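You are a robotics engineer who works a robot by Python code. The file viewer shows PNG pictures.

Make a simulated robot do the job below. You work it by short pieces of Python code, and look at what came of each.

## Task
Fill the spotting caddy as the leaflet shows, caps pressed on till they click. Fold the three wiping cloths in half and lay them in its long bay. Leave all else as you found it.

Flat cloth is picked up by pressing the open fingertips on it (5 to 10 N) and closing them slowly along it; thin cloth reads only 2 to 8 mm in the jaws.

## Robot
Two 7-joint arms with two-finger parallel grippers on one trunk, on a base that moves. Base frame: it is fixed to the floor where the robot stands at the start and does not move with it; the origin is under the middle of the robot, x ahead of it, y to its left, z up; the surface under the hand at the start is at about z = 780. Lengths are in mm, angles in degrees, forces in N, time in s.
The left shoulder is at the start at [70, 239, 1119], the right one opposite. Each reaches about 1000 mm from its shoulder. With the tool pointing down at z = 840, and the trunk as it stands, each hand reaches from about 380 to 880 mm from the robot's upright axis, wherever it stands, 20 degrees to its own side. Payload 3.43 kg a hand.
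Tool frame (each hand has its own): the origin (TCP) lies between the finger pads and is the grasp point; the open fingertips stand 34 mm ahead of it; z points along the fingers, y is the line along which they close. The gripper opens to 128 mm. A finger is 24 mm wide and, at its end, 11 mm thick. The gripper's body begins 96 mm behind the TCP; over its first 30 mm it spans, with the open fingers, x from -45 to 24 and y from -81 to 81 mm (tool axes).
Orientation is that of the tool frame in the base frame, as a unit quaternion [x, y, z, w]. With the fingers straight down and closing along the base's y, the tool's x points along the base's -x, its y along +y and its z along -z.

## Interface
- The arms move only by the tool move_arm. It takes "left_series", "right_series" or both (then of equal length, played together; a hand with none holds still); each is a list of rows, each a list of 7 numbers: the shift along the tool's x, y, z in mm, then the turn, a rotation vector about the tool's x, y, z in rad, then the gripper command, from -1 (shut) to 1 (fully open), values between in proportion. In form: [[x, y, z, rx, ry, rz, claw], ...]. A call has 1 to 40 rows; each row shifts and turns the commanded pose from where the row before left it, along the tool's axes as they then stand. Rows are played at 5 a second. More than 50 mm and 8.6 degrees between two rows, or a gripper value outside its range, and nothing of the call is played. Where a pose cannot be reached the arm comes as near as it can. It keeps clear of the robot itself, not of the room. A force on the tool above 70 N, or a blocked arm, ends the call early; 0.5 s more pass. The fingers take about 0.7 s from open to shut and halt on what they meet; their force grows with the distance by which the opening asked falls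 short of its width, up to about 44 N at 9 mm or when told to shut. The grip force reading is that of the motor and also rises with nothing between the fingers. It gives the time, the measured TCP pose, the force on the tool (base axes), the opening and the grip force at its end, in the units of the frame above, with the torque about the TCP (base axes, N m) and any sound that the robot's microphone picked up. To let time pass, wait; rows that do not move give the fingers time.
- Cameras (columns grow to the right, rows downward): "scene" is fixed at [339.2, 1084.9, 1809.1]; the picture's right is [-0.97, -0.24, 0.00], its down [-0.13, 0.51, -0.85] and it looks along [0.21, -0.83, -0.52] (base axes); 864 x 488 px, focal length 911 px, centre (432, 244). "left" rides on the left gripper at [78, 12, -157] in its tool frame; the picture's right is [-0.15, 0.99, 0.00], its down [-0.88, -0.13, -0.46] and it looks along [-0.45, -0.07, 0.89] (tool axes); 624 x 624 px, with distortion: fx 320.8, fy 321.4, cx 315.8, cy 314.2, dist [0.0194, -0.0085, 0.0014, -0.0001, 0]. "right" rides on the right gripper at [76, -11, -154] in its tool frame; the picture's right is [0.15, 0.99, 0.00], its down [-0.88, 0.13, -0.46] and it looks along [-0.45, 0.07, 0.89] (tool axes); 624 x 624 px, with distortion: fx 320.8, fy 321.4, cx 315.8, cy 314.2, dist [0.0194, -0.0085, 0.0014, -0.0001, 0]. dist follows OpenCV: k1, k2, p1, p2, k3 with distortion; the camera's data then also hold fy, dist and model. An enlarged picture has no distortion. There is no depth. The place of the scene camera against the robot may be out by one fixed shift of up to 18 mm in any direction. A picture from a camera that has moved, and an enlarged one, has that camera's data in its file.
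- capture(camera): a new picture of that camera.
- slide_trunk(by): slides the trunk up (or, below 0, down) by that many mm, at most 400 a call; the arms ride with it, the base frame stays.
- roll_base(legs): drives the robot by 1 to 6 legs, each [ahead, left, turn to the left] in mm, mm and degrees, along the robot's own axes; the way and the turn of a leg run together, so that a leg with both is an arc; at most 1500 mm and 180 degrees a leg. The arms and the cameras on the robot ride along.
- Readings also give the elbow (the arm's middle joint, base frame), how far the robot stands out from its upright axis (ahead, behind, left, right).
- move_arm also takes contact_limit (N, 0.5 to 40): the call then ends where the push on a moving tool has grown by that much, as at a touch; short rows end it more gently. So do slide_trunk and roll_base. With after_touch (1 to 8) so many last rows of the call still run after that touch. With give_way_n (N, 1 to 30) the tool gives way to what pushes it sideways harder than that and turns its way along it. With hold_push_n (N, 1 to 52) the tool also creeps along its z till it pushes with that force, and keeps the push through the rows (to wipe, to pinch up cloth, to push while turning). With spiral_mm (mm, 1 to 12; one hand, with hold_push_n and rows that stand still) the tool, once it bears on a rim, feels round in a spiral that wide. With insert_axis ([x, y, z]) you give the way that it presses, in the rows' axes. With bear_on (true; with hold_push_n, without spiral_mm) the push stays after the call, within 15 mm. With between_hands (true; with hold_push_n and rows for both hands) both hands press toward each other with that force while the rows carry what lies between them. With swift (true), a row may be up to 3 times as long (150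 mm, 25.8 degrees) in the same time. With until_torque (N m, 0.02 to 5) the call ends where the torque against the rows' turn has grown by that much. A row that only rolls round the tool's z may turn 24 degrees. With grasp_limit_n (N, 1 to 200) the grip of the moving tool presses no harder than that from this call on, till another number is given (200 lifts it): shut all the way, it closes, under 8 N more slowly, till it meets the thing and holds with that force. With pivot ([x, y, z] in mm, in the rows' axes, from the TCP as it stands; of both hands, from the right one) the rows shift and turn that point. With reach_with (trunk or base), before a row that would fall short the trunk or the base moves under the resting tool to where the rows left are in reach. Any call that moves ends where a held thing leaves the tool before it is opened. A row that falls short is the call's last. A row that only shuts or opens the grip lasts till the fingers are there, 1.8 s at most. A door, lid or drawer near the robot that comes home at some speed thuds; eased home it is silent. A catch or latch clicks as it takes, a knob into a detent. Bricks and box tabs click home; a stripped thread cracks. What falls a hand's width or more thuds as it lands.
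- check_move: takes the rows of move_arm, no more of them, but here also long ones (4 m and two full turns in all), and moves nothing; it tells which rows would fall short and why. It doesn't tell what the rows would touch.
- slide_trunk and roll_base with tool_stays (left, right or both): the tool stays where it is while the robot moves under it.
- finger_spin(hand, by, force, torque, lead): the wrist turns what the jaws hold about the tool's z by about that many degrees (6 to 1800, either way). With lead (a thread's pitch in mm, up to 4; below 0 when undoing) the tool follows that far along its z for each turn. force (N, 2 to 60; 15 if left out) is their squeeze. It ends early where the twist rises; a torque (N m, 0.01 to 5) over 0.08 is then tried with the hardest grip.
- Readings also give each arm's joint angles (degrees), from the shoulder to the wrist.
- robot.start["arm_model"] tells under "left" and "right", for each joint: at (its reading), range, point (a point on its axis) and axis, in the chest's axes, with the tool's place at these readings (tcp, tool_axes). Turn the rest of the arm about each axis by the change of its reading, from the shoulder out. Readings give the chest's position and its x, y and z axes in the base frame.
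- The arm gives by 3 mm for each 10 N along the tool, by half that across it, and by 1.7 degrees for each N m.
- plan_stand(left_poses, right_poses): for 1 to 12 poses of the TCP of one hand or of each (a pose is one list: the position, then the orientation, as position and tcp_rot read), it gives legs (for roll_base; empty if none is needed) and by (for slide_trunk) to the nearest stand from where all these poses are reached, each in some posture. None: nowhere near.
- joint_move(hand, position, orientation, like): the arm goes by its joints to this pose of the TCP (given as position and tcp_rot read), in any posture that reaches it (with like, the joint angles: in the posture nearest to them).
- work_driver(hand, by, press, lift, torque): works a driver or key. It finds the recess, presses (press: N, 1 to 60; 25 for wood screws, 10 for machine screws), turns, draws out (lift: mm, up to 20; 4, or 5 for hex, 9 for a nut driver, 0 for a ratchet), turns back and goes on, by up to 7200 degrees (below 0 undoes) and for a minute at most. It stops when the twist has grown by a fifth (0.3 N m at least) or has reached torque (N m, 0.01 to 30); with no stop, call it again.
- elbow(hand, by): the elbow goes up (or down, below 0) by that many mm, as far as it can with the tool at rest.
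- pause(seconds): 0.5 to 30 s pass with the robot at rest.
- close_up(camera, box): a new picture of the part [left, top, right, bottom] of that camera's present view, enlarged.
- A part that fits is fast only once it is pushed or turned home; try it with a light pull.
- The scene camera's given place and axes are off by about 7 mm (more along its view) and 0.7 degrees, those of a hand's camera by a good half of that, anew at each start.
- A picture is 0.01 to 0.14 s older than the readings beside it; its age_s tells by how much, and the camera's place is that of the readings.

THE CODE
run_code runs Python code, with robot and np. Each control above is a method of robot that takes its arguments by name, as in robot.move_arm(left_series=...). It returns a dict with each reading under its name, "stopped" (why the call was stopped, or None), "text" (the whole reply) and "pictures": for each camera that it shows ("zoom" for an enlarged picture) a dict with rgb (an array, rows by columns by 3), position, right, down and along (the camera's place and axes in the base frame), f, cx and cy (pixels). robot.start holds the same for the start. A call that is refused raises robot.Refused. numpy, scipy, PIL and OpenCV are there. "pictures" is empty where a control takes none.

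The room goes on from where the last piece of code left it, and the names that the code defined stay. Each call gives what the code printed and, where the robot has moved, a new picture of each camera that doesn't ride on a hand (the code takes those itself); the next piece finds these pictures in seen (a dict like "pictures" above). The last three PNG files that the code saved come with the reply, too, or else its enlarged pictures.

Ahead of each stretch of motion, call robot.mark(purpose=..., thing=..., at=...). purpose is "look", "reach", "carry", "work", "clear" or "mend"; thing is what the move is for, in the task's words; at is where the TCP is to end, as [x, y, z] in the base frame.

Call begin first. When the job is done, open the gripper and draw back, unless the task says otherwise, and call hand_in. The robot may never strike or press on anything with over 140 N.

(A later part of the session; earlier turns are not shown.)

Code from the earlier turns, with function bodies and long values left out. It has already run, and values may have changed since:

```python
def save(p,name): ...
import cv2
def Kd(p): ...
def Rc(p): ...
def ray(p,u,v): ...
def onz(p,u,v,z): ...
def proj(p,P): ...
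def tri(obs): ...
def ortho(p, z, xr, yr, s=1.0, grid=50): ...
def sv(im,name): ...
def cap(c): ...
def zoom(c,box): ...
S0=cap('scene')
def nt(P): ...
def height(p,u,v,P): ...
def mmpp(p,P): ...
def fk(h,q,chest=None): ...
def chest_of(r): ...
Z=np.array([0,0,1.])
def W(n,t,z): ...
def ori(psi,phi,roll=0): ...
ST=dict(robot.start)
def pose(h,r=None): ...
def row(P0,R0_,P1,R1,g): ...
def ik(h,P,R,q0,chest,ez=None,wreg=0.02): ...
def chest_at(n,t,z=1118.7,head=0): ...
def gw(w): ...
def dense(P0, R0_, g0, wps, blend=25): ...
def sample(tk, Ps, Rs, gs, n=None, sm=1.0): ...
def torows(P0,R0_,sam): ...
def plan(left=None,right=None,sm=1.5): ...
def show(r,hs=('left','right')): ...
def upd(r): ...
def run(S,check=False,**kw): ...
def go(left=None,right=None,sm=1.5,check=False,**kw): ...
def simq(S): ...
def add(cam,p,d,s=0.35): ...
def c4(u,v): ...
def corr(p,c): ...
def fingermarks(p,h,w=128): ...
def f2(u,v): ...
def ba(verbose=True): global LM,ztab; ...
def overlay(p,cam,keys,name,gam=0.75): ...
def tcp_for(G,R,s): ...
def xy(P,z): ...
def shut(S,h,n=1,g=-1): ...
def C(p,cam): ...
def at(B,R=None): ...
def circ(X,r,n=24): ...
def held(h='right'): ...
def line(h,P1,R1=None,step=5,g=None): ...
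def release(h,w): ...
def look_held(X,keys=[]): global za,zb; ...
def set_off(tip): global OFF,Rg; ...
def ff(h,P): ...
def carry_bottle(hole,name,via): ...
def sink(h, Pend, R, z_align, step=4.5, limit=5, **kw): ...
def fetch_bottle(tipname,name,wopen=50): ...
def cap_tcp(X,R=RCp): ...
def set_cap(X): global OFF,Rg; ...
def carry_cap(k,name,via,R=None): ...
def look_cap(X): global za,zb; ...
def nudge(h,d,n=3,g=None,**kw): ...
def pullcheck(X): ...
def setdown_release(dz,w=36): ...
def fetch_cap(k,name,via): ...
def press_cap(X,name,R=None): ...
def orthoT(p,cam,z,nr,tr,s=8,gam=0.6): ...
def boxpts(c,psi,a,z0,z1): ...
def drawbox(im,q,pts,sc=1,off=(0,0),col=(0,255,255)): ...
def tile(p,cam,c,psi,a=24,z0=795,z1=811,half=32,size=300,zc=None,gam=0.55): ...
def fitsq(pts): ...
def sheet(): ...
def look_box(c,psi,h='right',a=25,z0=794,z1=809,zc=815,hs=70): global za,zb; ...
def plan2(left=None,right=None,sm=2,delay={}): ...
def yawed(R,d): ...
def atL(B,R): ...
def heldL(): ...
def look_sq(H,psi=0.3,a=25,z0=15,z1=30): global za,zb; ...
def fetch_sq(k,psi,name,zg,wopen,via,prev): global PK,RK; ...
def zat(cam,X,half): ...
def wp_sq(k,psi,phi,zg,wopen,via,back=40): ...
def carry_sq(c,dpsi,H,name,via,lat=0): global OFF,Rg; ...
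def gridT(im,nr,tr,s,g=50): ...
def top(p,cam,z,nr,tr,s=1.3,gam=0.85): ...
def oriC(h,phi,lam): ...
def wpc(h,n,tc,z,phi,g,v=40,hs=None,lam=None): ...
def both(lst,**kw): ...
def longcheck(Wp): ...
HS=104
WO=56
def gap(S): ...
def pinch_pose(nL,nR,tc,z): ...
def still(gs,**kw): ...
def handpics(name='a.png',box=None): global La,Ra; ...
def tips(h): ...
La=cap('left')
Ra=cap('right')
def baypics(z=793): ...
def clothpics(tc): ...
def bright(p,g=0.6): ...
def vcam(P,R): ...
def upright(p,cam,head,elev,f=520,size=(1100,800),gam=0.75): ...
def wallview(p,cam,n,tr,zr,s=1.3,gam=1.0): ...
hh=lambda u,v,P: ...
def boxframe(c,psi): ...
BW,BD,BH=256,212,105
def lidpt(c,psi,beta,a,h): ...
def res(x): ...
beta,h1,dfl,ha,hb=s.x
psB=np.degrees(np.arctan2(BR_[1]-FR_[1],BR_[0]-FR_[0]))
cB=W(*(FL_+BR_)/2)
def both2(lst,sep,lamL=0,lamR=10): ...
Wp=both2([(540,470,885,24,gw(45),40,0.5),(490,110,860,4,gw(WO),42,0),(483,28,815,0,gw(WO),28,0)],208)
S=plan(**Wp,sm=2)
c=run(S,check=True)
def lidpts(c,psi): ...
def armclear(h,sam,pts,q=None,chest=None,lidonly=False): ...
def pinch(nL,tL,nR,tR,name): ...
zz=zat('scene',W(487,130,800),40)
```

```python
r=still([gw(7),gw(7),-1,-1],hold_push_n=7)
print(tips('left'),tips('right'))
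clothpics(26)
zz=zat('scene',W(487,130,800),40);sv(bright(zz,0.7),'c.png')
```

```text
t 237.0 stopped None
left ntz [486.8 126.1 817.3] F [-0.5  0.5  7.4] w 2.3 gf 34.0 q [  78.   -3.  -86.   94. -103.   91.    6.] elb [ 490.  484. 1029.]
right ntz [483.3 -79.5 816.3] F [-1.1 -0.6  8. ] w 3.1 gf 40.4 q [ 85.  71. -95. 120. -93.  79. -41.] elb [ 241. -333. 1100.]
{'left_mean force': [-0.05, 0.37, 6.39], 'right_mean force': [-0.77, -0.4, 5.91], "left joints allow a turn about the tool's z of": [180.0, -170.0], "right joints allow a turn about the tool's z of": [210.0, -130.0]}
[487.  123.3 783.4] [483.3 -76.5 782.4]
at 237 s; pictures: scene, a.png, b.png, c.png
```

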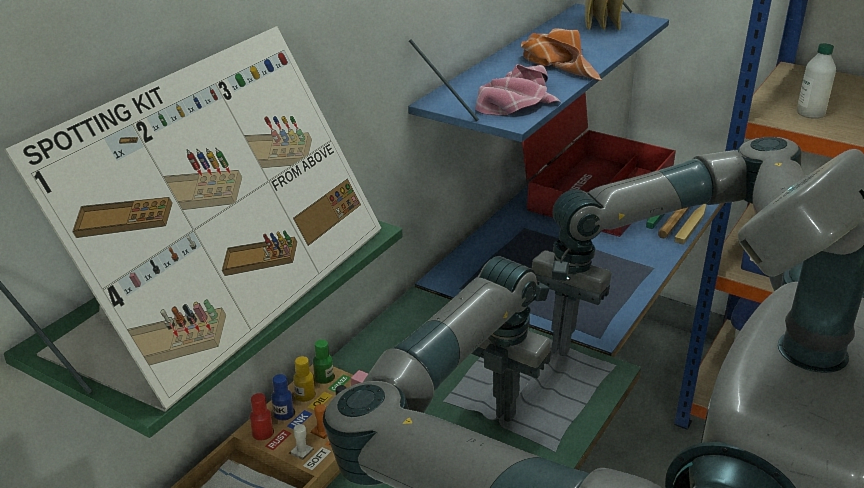

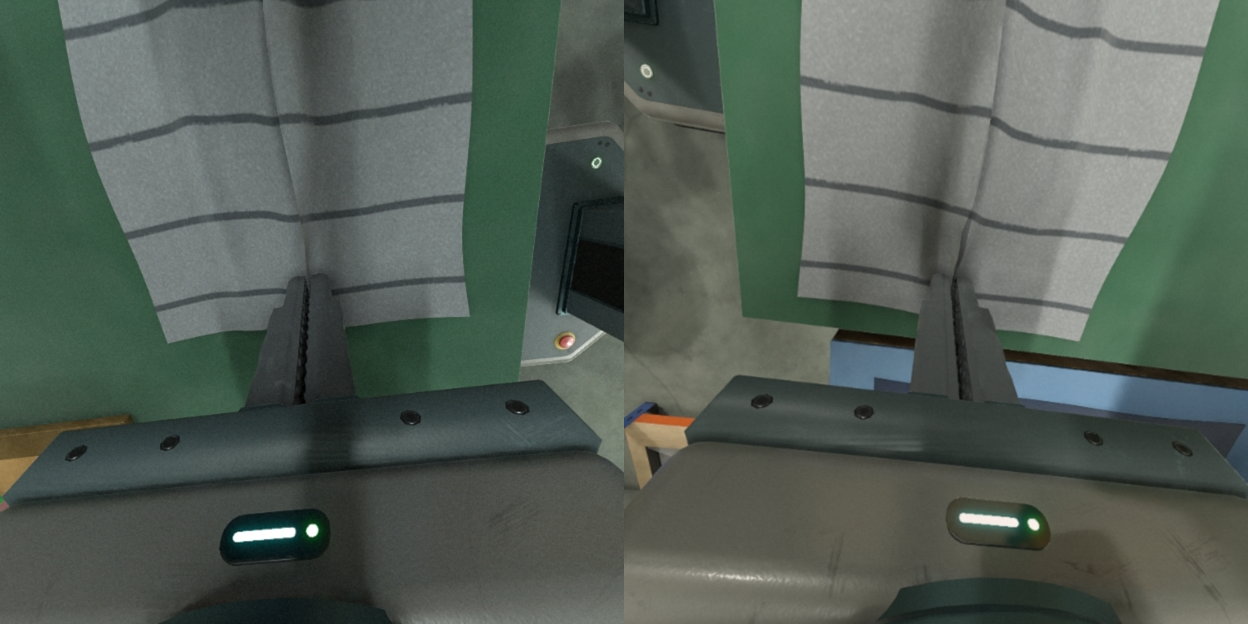

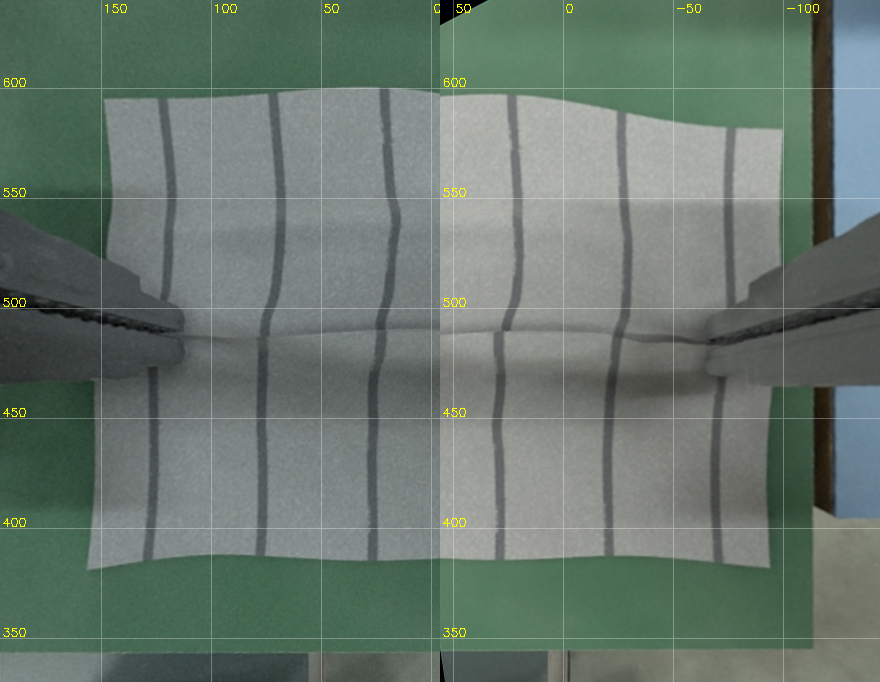

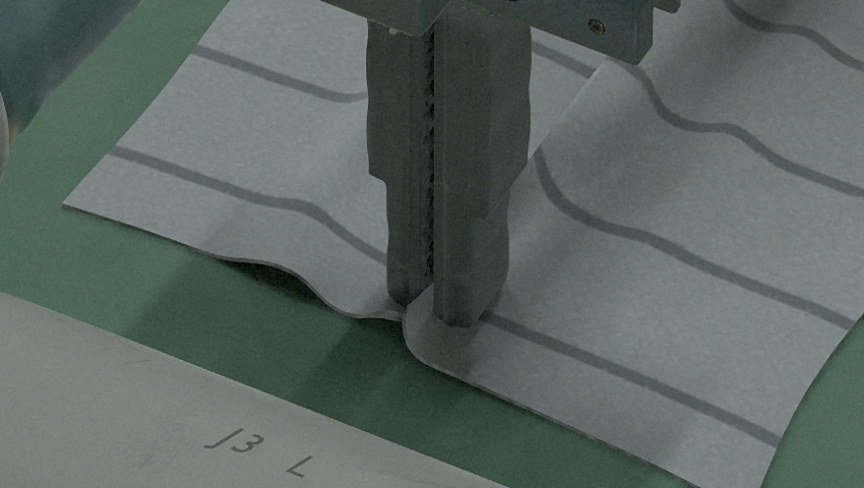

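```python
TW=565
Wp=both2([(486,23.5,855,6,-1,20,0.3),(500,45,920,20,-1,26,0.7),(555,530,945,44,-1,36),(650,TW,948,52,-1,28),(700,TW,943,52,-1,24),(785,TW,922,55,-1,20)],199.5)
robot.mark(purpose='carry',thing='grey wiping cloth',at=list(wpc('right',685,TW,830,40,-1)[0]))
S=plan(**Wp,sm=2);print(gap(S).min());c=run(S,check=True);cl=armclear('left',S['left'],lidpts(cB,psB))[0];print(cl)
if 'every row' in c['text'] and cl.min()>-5:
    run(S);print(tips('left'),tips('right'));handpics('a.png')
    zz=zoom('scene',[165,380,329,488]);sv(bright(zz),'b.png')
```

```text
23.0
32 rows: left hand would fall short: row 17, 18, 19, 20 (row 17: joint 4 at its end (1 is at the shoulder); short by 9.0 mm and 1.0 degrees; another posture of the arm reaches the last pose; with reach_with the robot looks for a place from which the rows are in reach)
[228. 229. 231. 234. 236. 238. 237. 221. 194. 169. 147. 129. 116. 109. 102. 108. 120. 140. 165. 155. 137. 115.  93.  71.  53.  42.  36.  35.  27.  13.   6.
   5.]
at 237 s; pictures: scene
```

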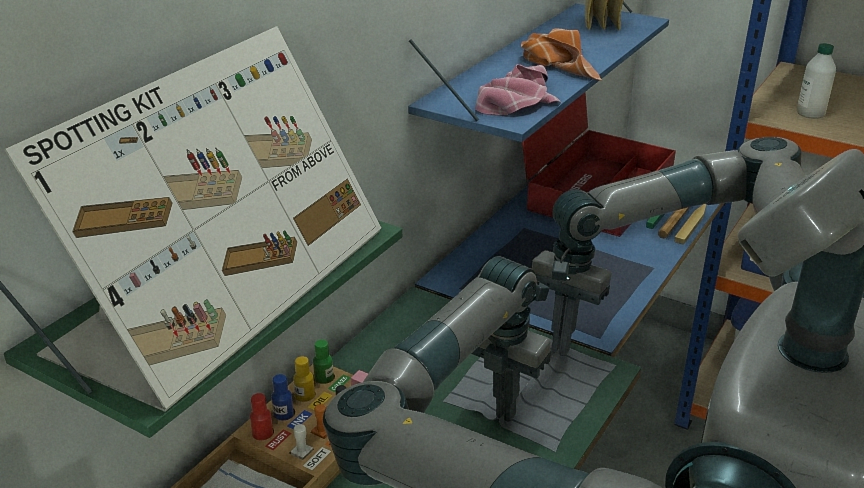

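```python
Wp=both2([(486,23.5,855,6,-1,20,0.3),(500,45,920,18,-1,26,0.7),(560,535,942,32,-1,36),(650,TW,948,50,-1,28),(700,TW,943,52,-1,24),(785,TW,922,55,-1,20)],199.5)
S=plan(**Wp,sm=2);print(gap(S).min());c=run(S,check=True);cl=armclear('left',S['left'],lidpts(cB,psB))[0];print(cl)
if 'every row' in c['text'] and cl.min()>-5:
    run(S);print(tips('left'),tips('right'));handpics('a.png')
    zz=zoom('scene',[165,380,329,488]);sv(bright(zz),'b.png')
```

```text
23.0
32 rows: every row is in reach
[228. 229. 231. 233. 235. 237. 236. 220. 193. 167. 144. 127. 113. 109. 101. 106. 116. 131. 148. 145. 120. 101.  84.  67.  52.  41.  36.  35.  27.  13.   6.
   5.]
t 244.7 stopped None
left ntz [757.4 665.4 937.6] F [ 2.4 -0.2  1.5] w 2.3 gf 34.3 q [  81.   60.  -84.  109. -143.   57.  -26.] elb [ 313.  894. 1084.]
right ntz [756.9 460.1 939.6] F [-0.6  2.4  1.4] w 3.1 gf 40.7 q [  93.    0. -101.   86. -143.   70.    6.] elb [ 498.   90. 1136.]
{"left joints allow a turn about the tool's z of": [180.0, -260.0], "right joints allow a turn about the tool's z of": [190.0, -210.0]}
[785.2 665.3 918.1] [784.3 466.1 920.4]
at 245 s; pictures: scene, a.png, b.png
```

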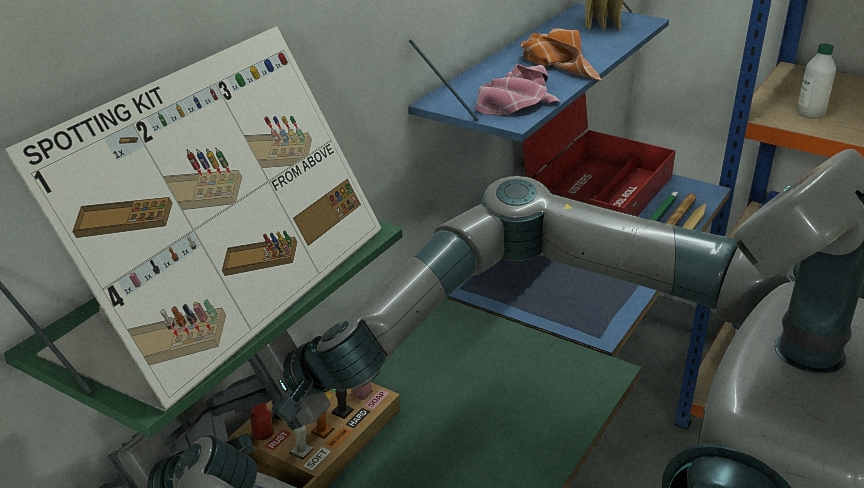

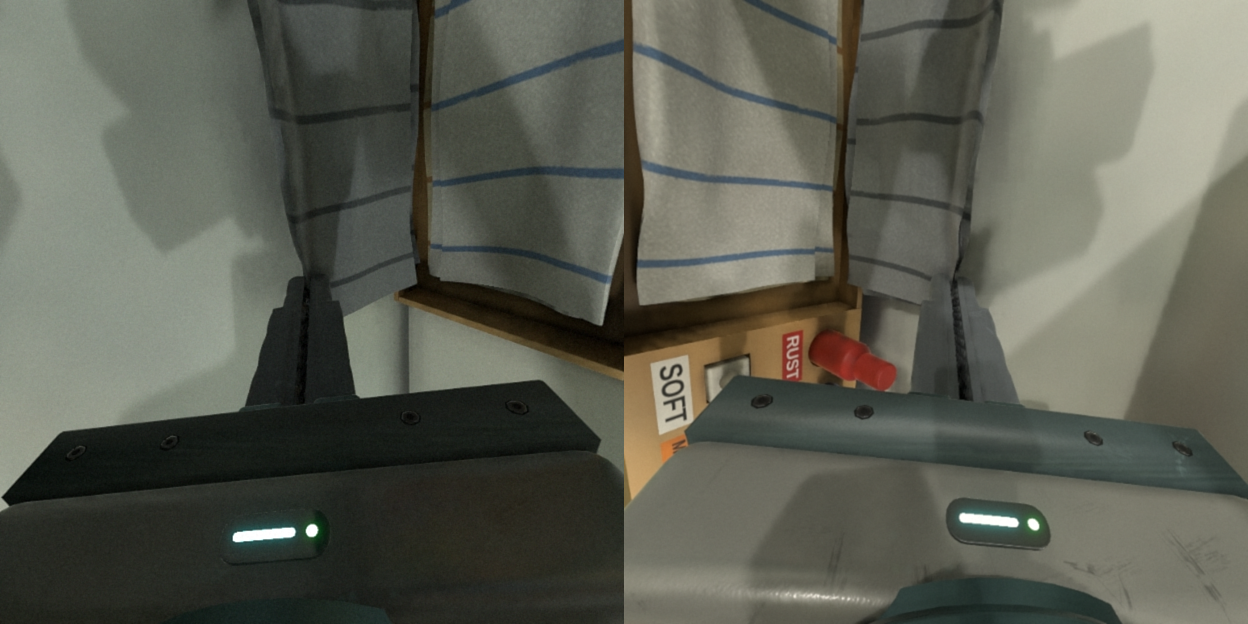

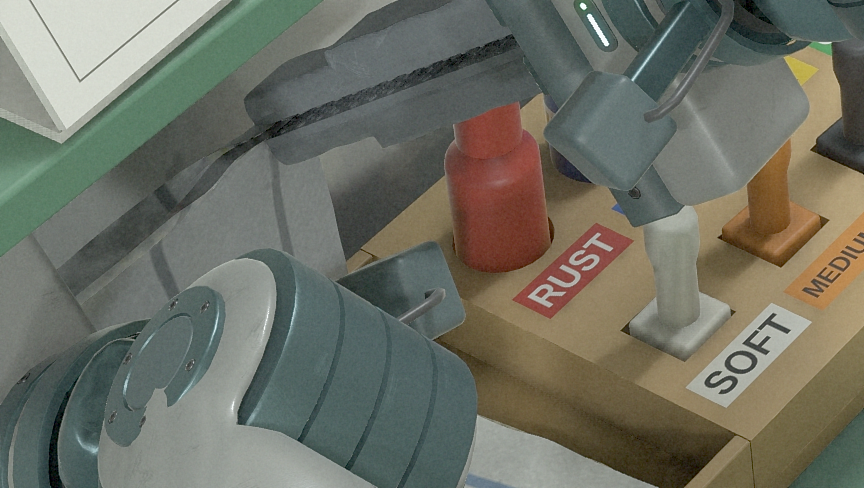

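```python
Lc,Rc_=C(La,'left'),C(Ra,'right')
for a,b in [((410,188),(238,37)),((410,106),(233,123)),((412,5),(227,192))]:
    X_,e=tri([(Lc,*a),(Rc_,*b)]);print('grey edge',nt(X_),e)
for a,b in [((433,183),(213,42)),((433,107),(213,121)),((435,14),(209,187))]:
    X_,e=tri([(Lc,*a),(Rc_,*b)]);print('white edge',nt(X_),e)
for z in (805,815,825): print(z,nt(onz(Lc,602,324,z)),nt(onz(Rc_,14,304,z)),nt(onz(Rc_,9,48,z)))
```

```text
grey edge [774.4 614.9 832. ] [0.4, 0.4]
grey edge [777.4 566.5 828.7] [0.2, 0.2]
grey edge [771.  520.3 834.1] [0.4, 0.4]
white edge [775.4 615.8 806.1] [0.1, 0.1]
white edge [777.2 568.2 806.9] [0.3, 0.3]
white edge [772.8 522.3 812. ] [0.3, 0.3]
805 [661.5 692.6 805. ] [655.9 445.  805. ] [665.  565.1 805. ]
815 [659.4 687.5 815. ] [653.4 448.1 815. ] [662.1 562.7 815. ]
825 [657.3 682.5 825. ] [650.9 451.2 825. ] [659.2 560.3 825. ]
at 245 s; pictures: none, as the robot has not moved
```

```python
lay=[(789,TW,902,55,-1,14),(782,TW,892,54,-1,12),(733,TW,848,48,-1,18),(685,TW,821,42,-1,15)]
S=plan(**both2(lay,199.5),sm=1.3);c=run(S,check=True)
if 'every row' in c['text']:
    r=run(S);print(tips('left'),tips('right'));baypics(803)
```

```text
11 rows: every row is in reach
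t 248.0 stopped None
left ntz [662.1 664.5 846.7] F [1.9 0.1 1.3] w 2.3 gf 34.3 q [  77.   65.  -89.  118. -138.   62.  -24.] elb [ 278.  914. 1070.]
right ntz [662.6 458.8 845.3] F [-0.4  2.1  1.1] w 3.1 gf 40.9 q [  88.    1. -102.   95. -138.   75.   12.] elb [ 499.   86. 1091.]
{"left joints allow a turn about the tool's z of": [170.0, -260.0], "right joints allow a turn about the tool's z of": [190.0, -170.0]}
[684.7 664.4 821.3] [685.1 464.7 820.5]
at 248 s; pictures: scene, a.png, b.png, c.png
```

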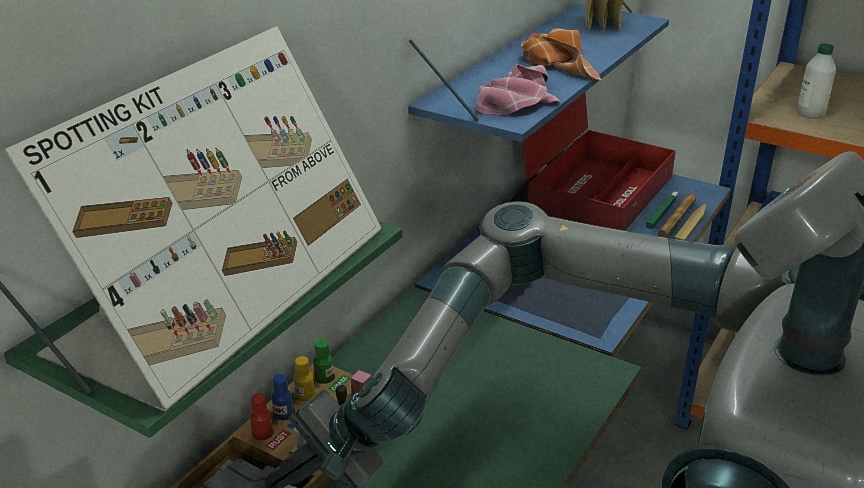

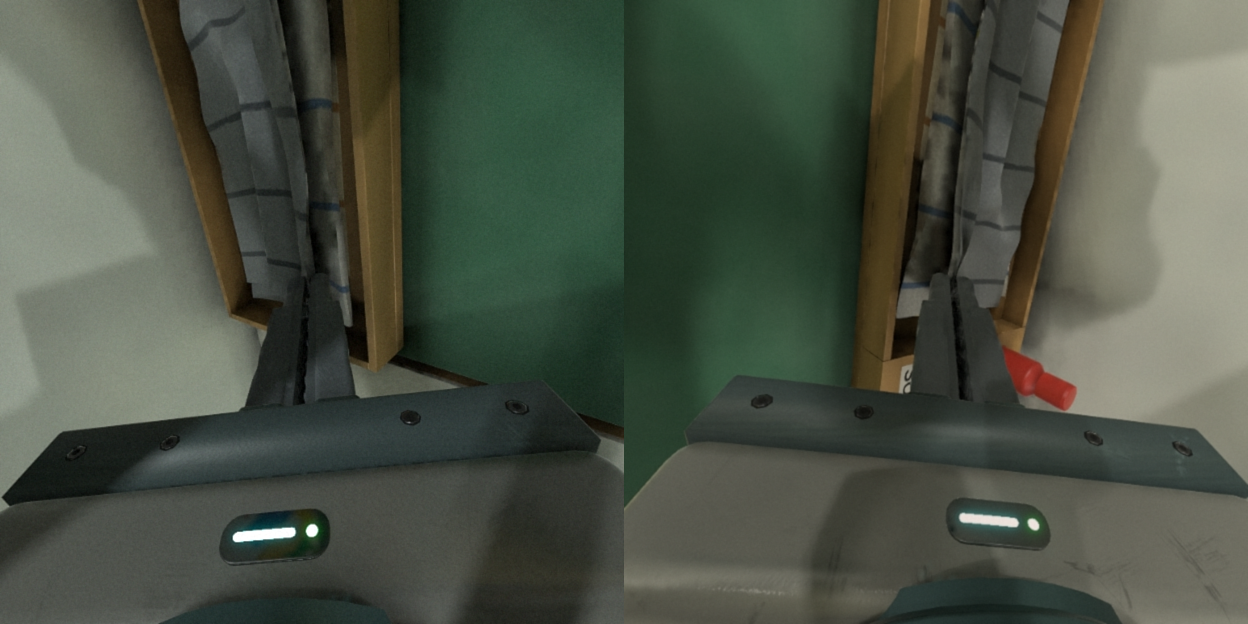

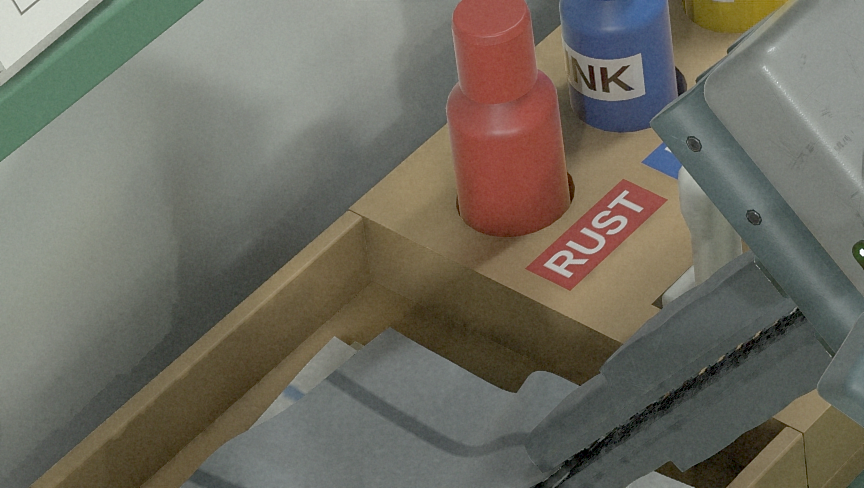

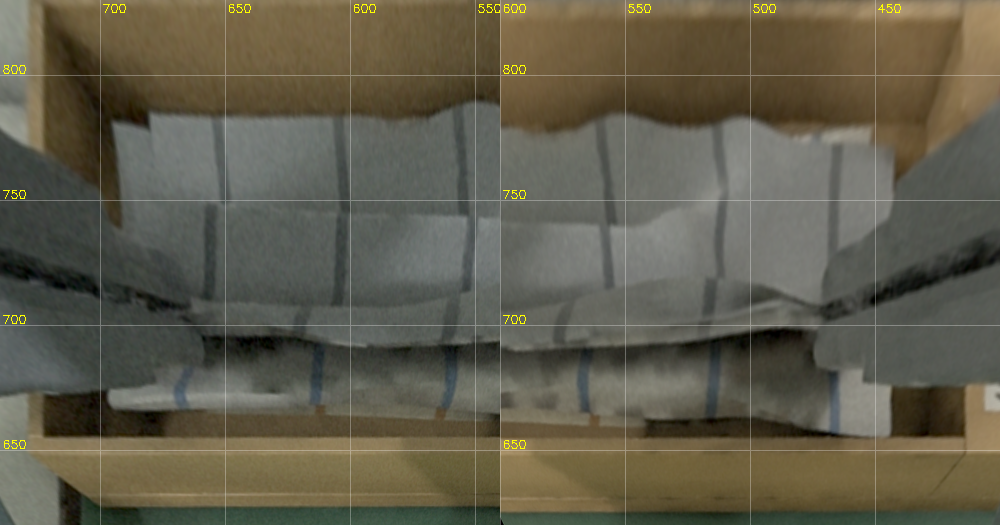

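```python
sv(np.hstack([bright(zoom('left',[160,0,400,330]),0.7),bright(zoom('right',[240,0,480,330]),0.7)]),'a.png')
sv(np.hstack([bright(zoom('left',[200,170,340,310]),0.7),bright(zoom('right',[310,130,450,300]),0.7)]),'b.png')
```

```text
at 248 s; pictures: a.png, b.png
```

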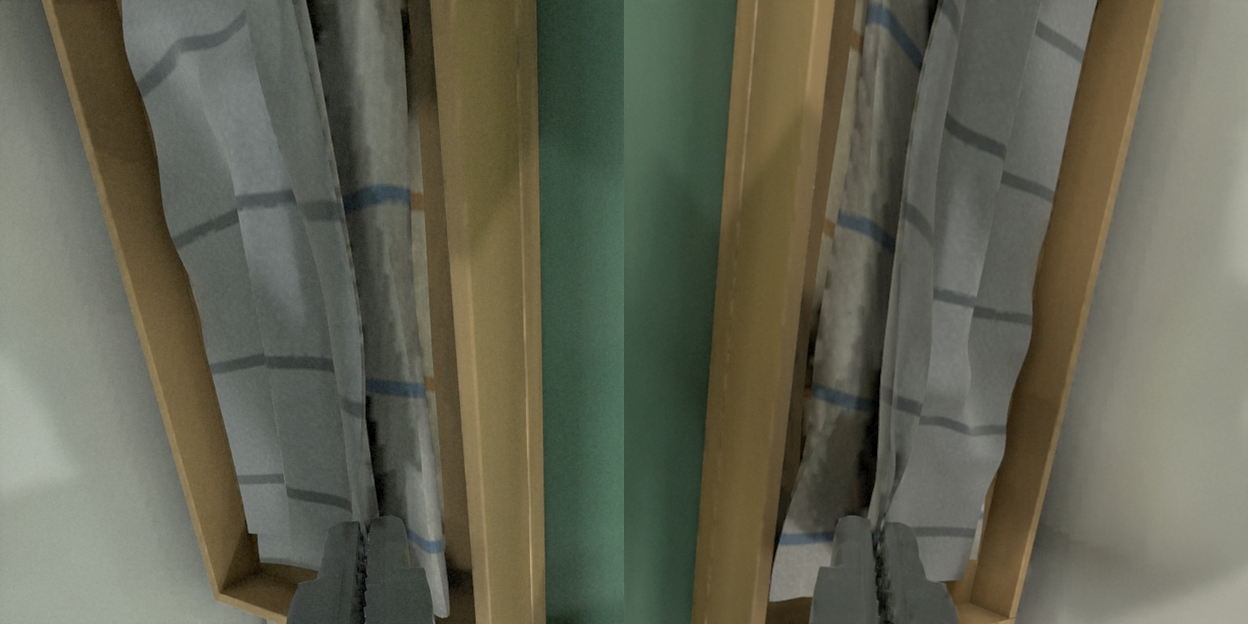

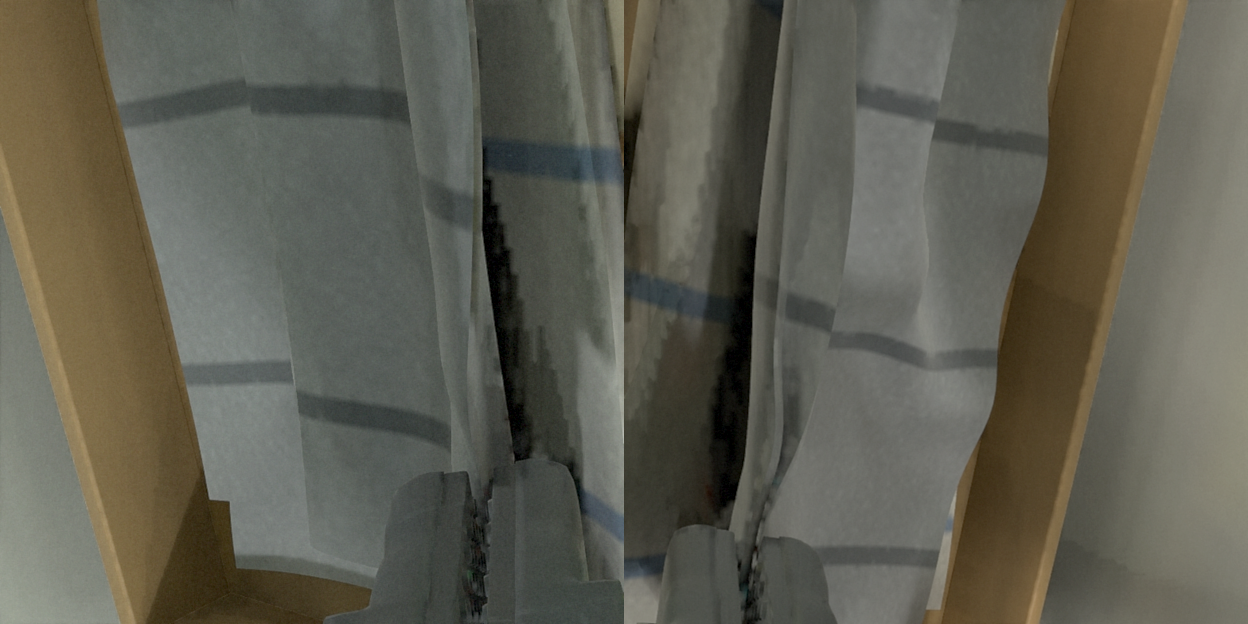

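```python
robot.mark(purpose='work',thing='grey wiping cloth',at=list(wpc('right',674,TW,824,42,-1)[0]))
r=go(**both2([(674,TW+1,824,42,-1,5)],200),sm=1);print(tips('left'),tips('right'))
baypics(803)
sv(np.hstack([bright(zoom('left',[160,0,400,330]),0.7),bright(zoom('right',[240,0,480,330]),0.7)]),'a.png')
```

```text
t 249.2 stopped None
left ntz [651.2 666.1 849.2] F [ 2.3 -0.2  0.9] w 2.3 gf 34.4 q [  77.   66.  -88.  121. -139.   62.  -23.] elb [ 270.  919. 1070.]
right ntz [651.5 460.  849. ] F [-0.6  2.2  1.1] w 3.1 gf 40.7 q [  88.    1. -102.   97. -138.   76.   13.] elb [ 498.   87. 1093.]
{"left joints allow a turn about the tool's z of": [170.0, -260.0], "right joints allow a turn about the tool's z of": [190.0, -170.0]}
[674.1 666.1 824. ] [674.  465.9 824.2]
at 249 s; pictures: scene, b.png, c.png, a.png
```

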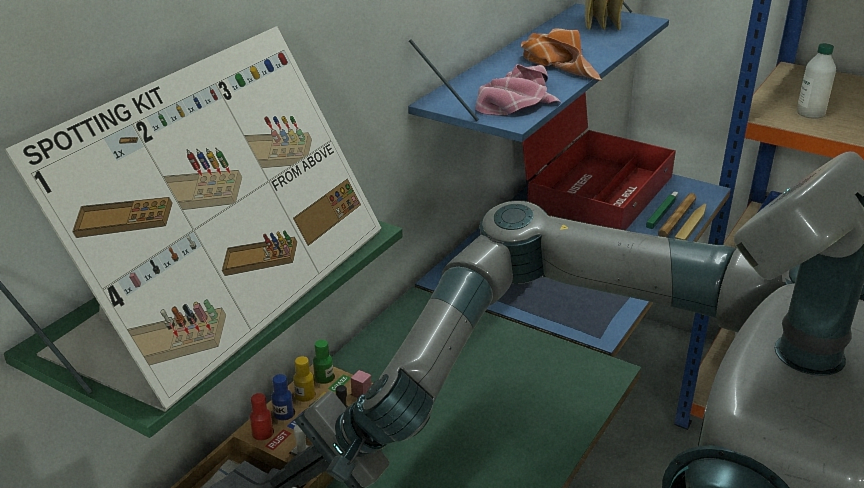

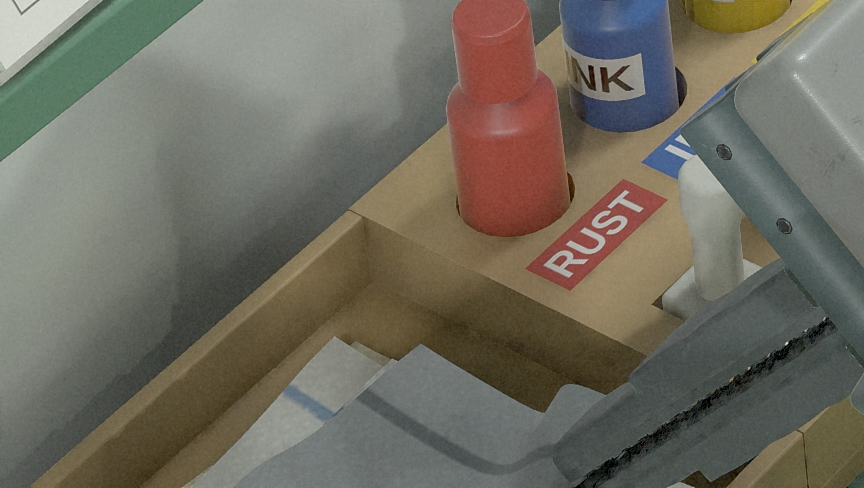

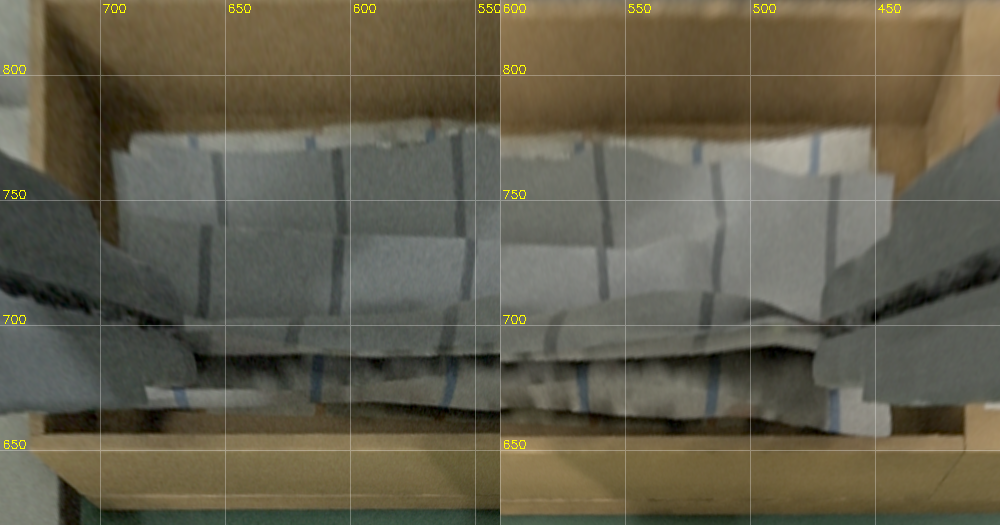

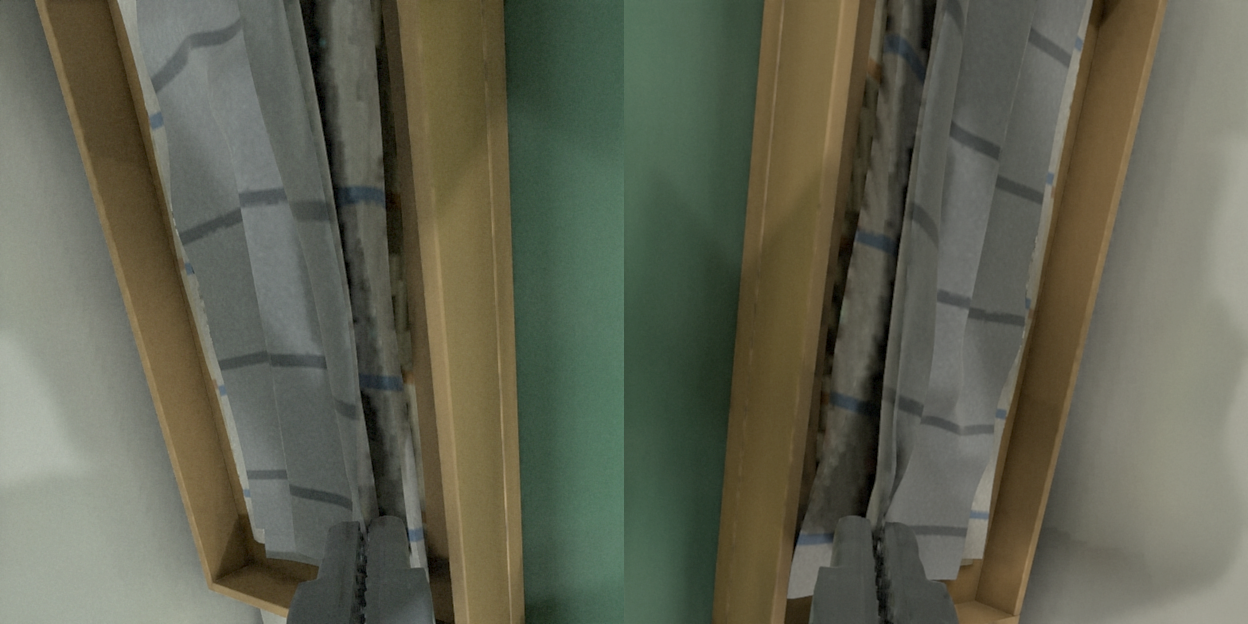

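```python
robot.mark(purpose='clear',thing='grey wiping cloth',at=list(wpc('right',620,TW,890,40,0)[0]))
still([gw(15)])
r=go(**both2([(653,TW,848,42,gw(16),14),(620,TW,892,38,gw(30),25)],200.5),sm=1.5)
baypics(805)
sv(np.hstack([bright(zoom('left',[140,0,400,330]),0.7),bright(zoom('right',[240,0,500,330]),0.7)]),'a.png')
```

```text
t 249.8 stopped None
left ntz [651.3 666.6 848.8] F [ 2.2 -0.1  0.8] w 15.3 gf 0.0 q [  77.   67.  -88.  120. -139.   62.  -23.] elb [ 270.  919. 1070.]
right ntz [651.6 460.4 848.9] F [-0.7  2.1  1. ] w 15.1 gf 0.0 q [  88.    1. -102.   97. -138.   76.   13.] elb [ 499.   86. 1092.]
{'left_mean force': [2.08, -0.92, 0.92], 'right_mean force': [0.09, 2.15, 1.07], "left joints allow a turn about the tool's z of": [170.0, -260.0], "right joints allow a turn about the tool's z of": [190.0, -170.0]}
t 251.6 stopped None
left ntz [598.6 664.5 918.5] F [ 2.5 -0.3  0.9] w 28.3 gf 0.0 q [  84.   71.  -84.  129. -126.   72.  -26.] elb [ 246.  933. 1100.]
right ntz [599.2 459.3 918.4] F [-0.4  1.9  0.8] w 29.0 gf 0.0 q [  93.    1.  -95.  105. -128.   84.   14.] elb [ 498.   83. 1138.]
{"left joints allow a turn about the tool's z of": [150.0, -240.0], "right joints allow a turn about the tool's z of": [190.0, -210.0]}
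at 252 s; pictures: scene, b.png, c.png, a.png
```

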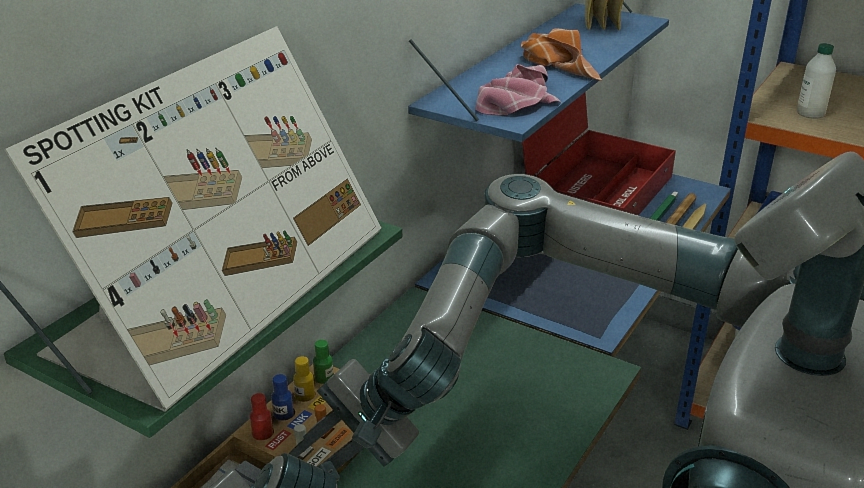

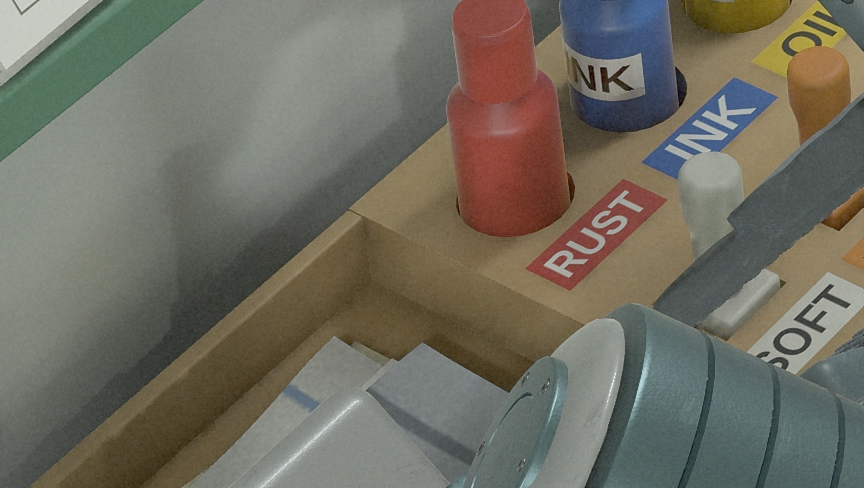

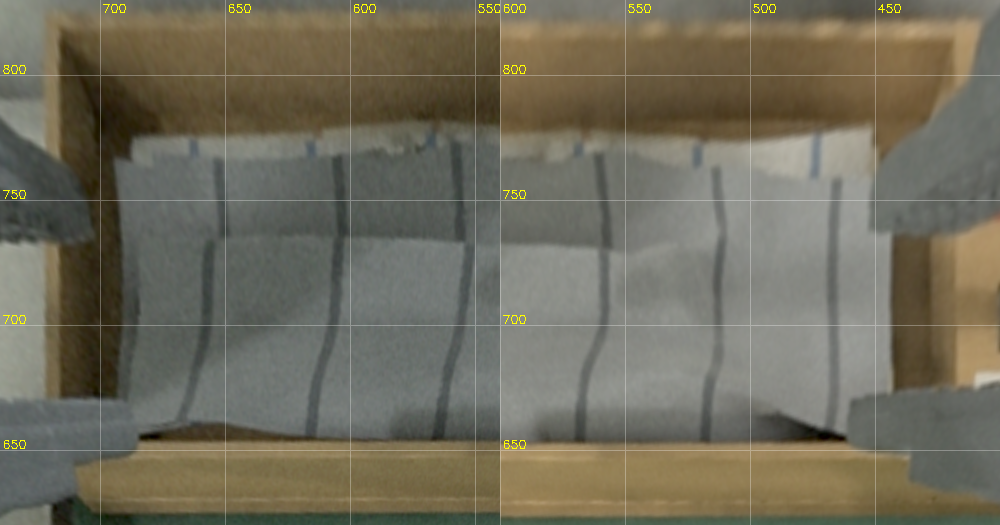

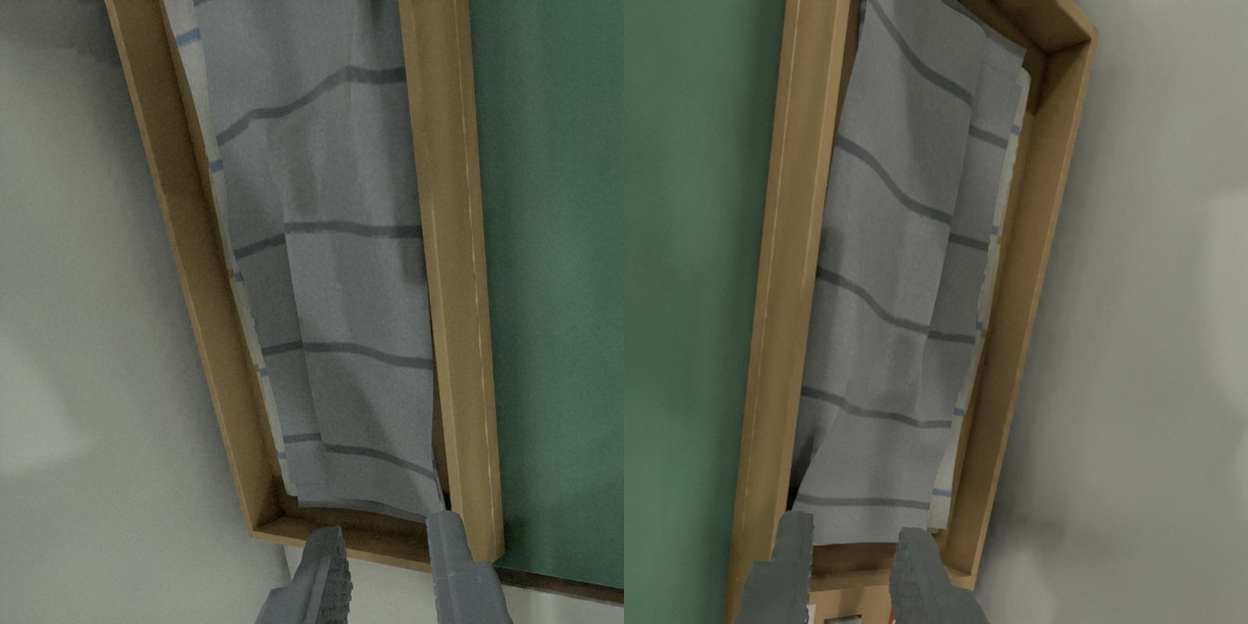

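```python
Lz=zoom('left',[190,70,350,290]);Rz=zoom('right',[290,20,450,240])
sv(np.hstack([bright(Lz,0.7),bright(Rz,0.7)]),'a.png')
L7=zoom('left',[140,0,400,330]);R7=zoom('right',[240,0,500,330])
ql,qr=C(L7,'left'),C(R7,'right')
for nm,a,b in [('crest3',(286,229),(306,331)),('crest4',(303,346),(326,217)),('crest5',(325,449),(346,100)),('edge3',(233,255),(351,339)),('edge4',(261,352),(366,245)),('edge5',(284,439),(383,146)),('edge2',(217,138),(327,424)),('white3',(238,277),(354,326)),('white4',(264,372),(371,230)),('fold4',(433,363),(214,139))]:
    X_,e=tri([(ql,*a),(qr,*b)]);print(nm,nt(X_),e)
print(nt(ql['position']),nt(qr['position']))
```

```text
crest3 [713.2 555.1 822.5] [0.2, 0.2]
crest4 [707.  602.  829.7] [1.2, 1.2]
crest5 [716.7 652.8 819.5] [1.0, 1.0]
edge3 [759.  559.3 815.5] [1.2, 1.2]
edge4 [755.6 604.6 815. ] [0.7, 0.7]
edge5 [761.2 652.1 808.2] [0.5, 0.5]
edge2 [752.3 513.6 815.6] [0.7, 0.7]
white3 [772.  568.4 805. ] [1.1, 1.1]
white4 [768.1 615.8 805.9] [0.6, 0.6]
fold4 [647.2 614.3 816. ] [0.2, 0.2]
[ 486.6  582.5 1038.4] [ 474.8  512.9 1045.3]
at 252 s; pictures: a.png
```

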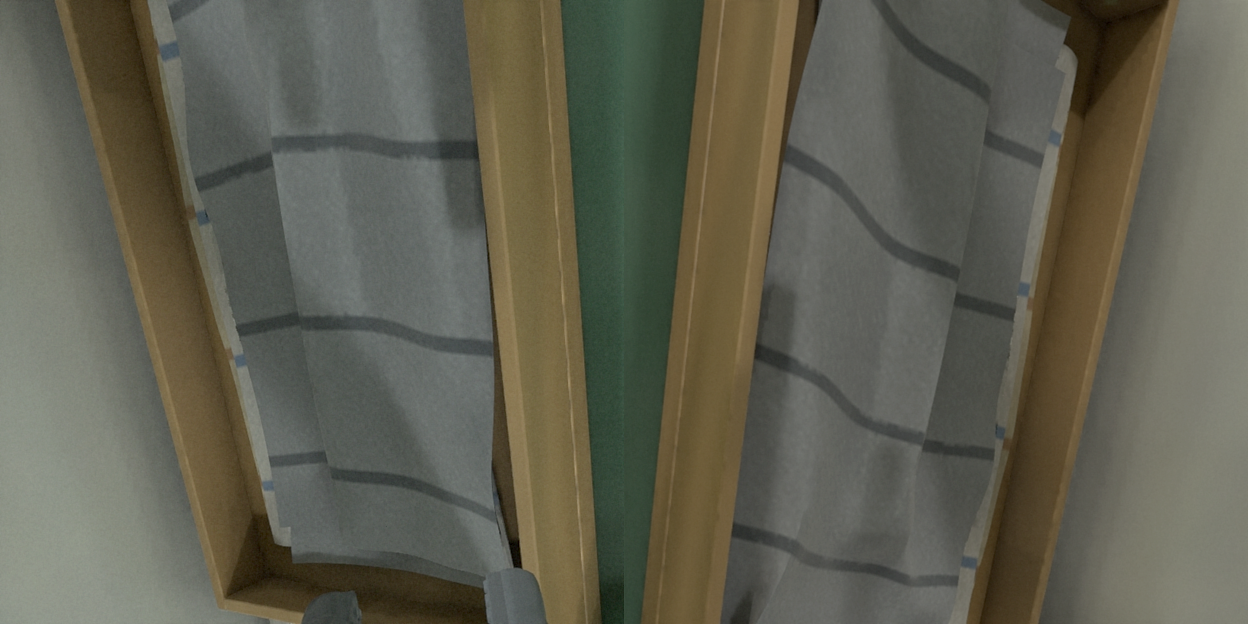

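```python
import inspect
Sc=cap('scene'); sv(cv2.resize(bright(Sc,0.8),None,fx=1.6,fy=1.6,interpolation=cv2.INTER_CUBIC),'a.png')
sv(cv2.resize(bright(S0,0.8),None,fx=1.6,fy=1.6,interpolation=cv2.INTER_CUBIC),'b.png')
handpics('c.png')
print(ST['text'] if 'text' in ST else '')
```

```text
time_s: 251.6
left_position: [772.3, 451.0, 918.5]
left_tcp_rot: [-0.557, 0.763, -0.263, 0.194]
left_force: [2.3, -1.0, 0.9]
left_wrist_torque: [0.24, 0.39, -0.02]
left_grip_width: 28.3
left_grasp_force: 0.0
left_joint angles: [83.6, 70.7, -84.0, 129.4, -125.8, 72.5, -26.3]
left_elbow: [518.0, 814.0, 1100.0]
right_position: [710.5, 255.4, 918.4]
right_tcp_rot: [0.742, 0.58, 0.257, 0.216]
right_force: [0.2, 1.9, 0.8]
right_wrist_torque: [-0.21, 0.07, -0.17]
right_grip_width: 29.0
right_grasp_force: 0.0
right_joint angles: [93.3, 1.0, -95.3, 105.1, -127.8, 84.0, 14.2]
right_elbow: [500.0, -72.0, 1138.0]
left joints allow a turn about the tool's z of: [150.0, -240.0]
right joints allow a turn about the tool's z of: [190.0, -210.0]
trunk travel left (down, up): [-597.0, 343.0]
robot x, y, heading: [92.2, 284.6, -18.0]
stands out: [640.0, 300.0, 710.0, 300.0]
chest position: [97.4, 287.2, 1115.7]
chest axes: [[0.9509, -0.3094, -0.0037], [0.3094, 0.9509, -0.002], [0.0042, 0.0008, 1.0]]
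at 252 s; pictures: a.png, b.png, c.png
```

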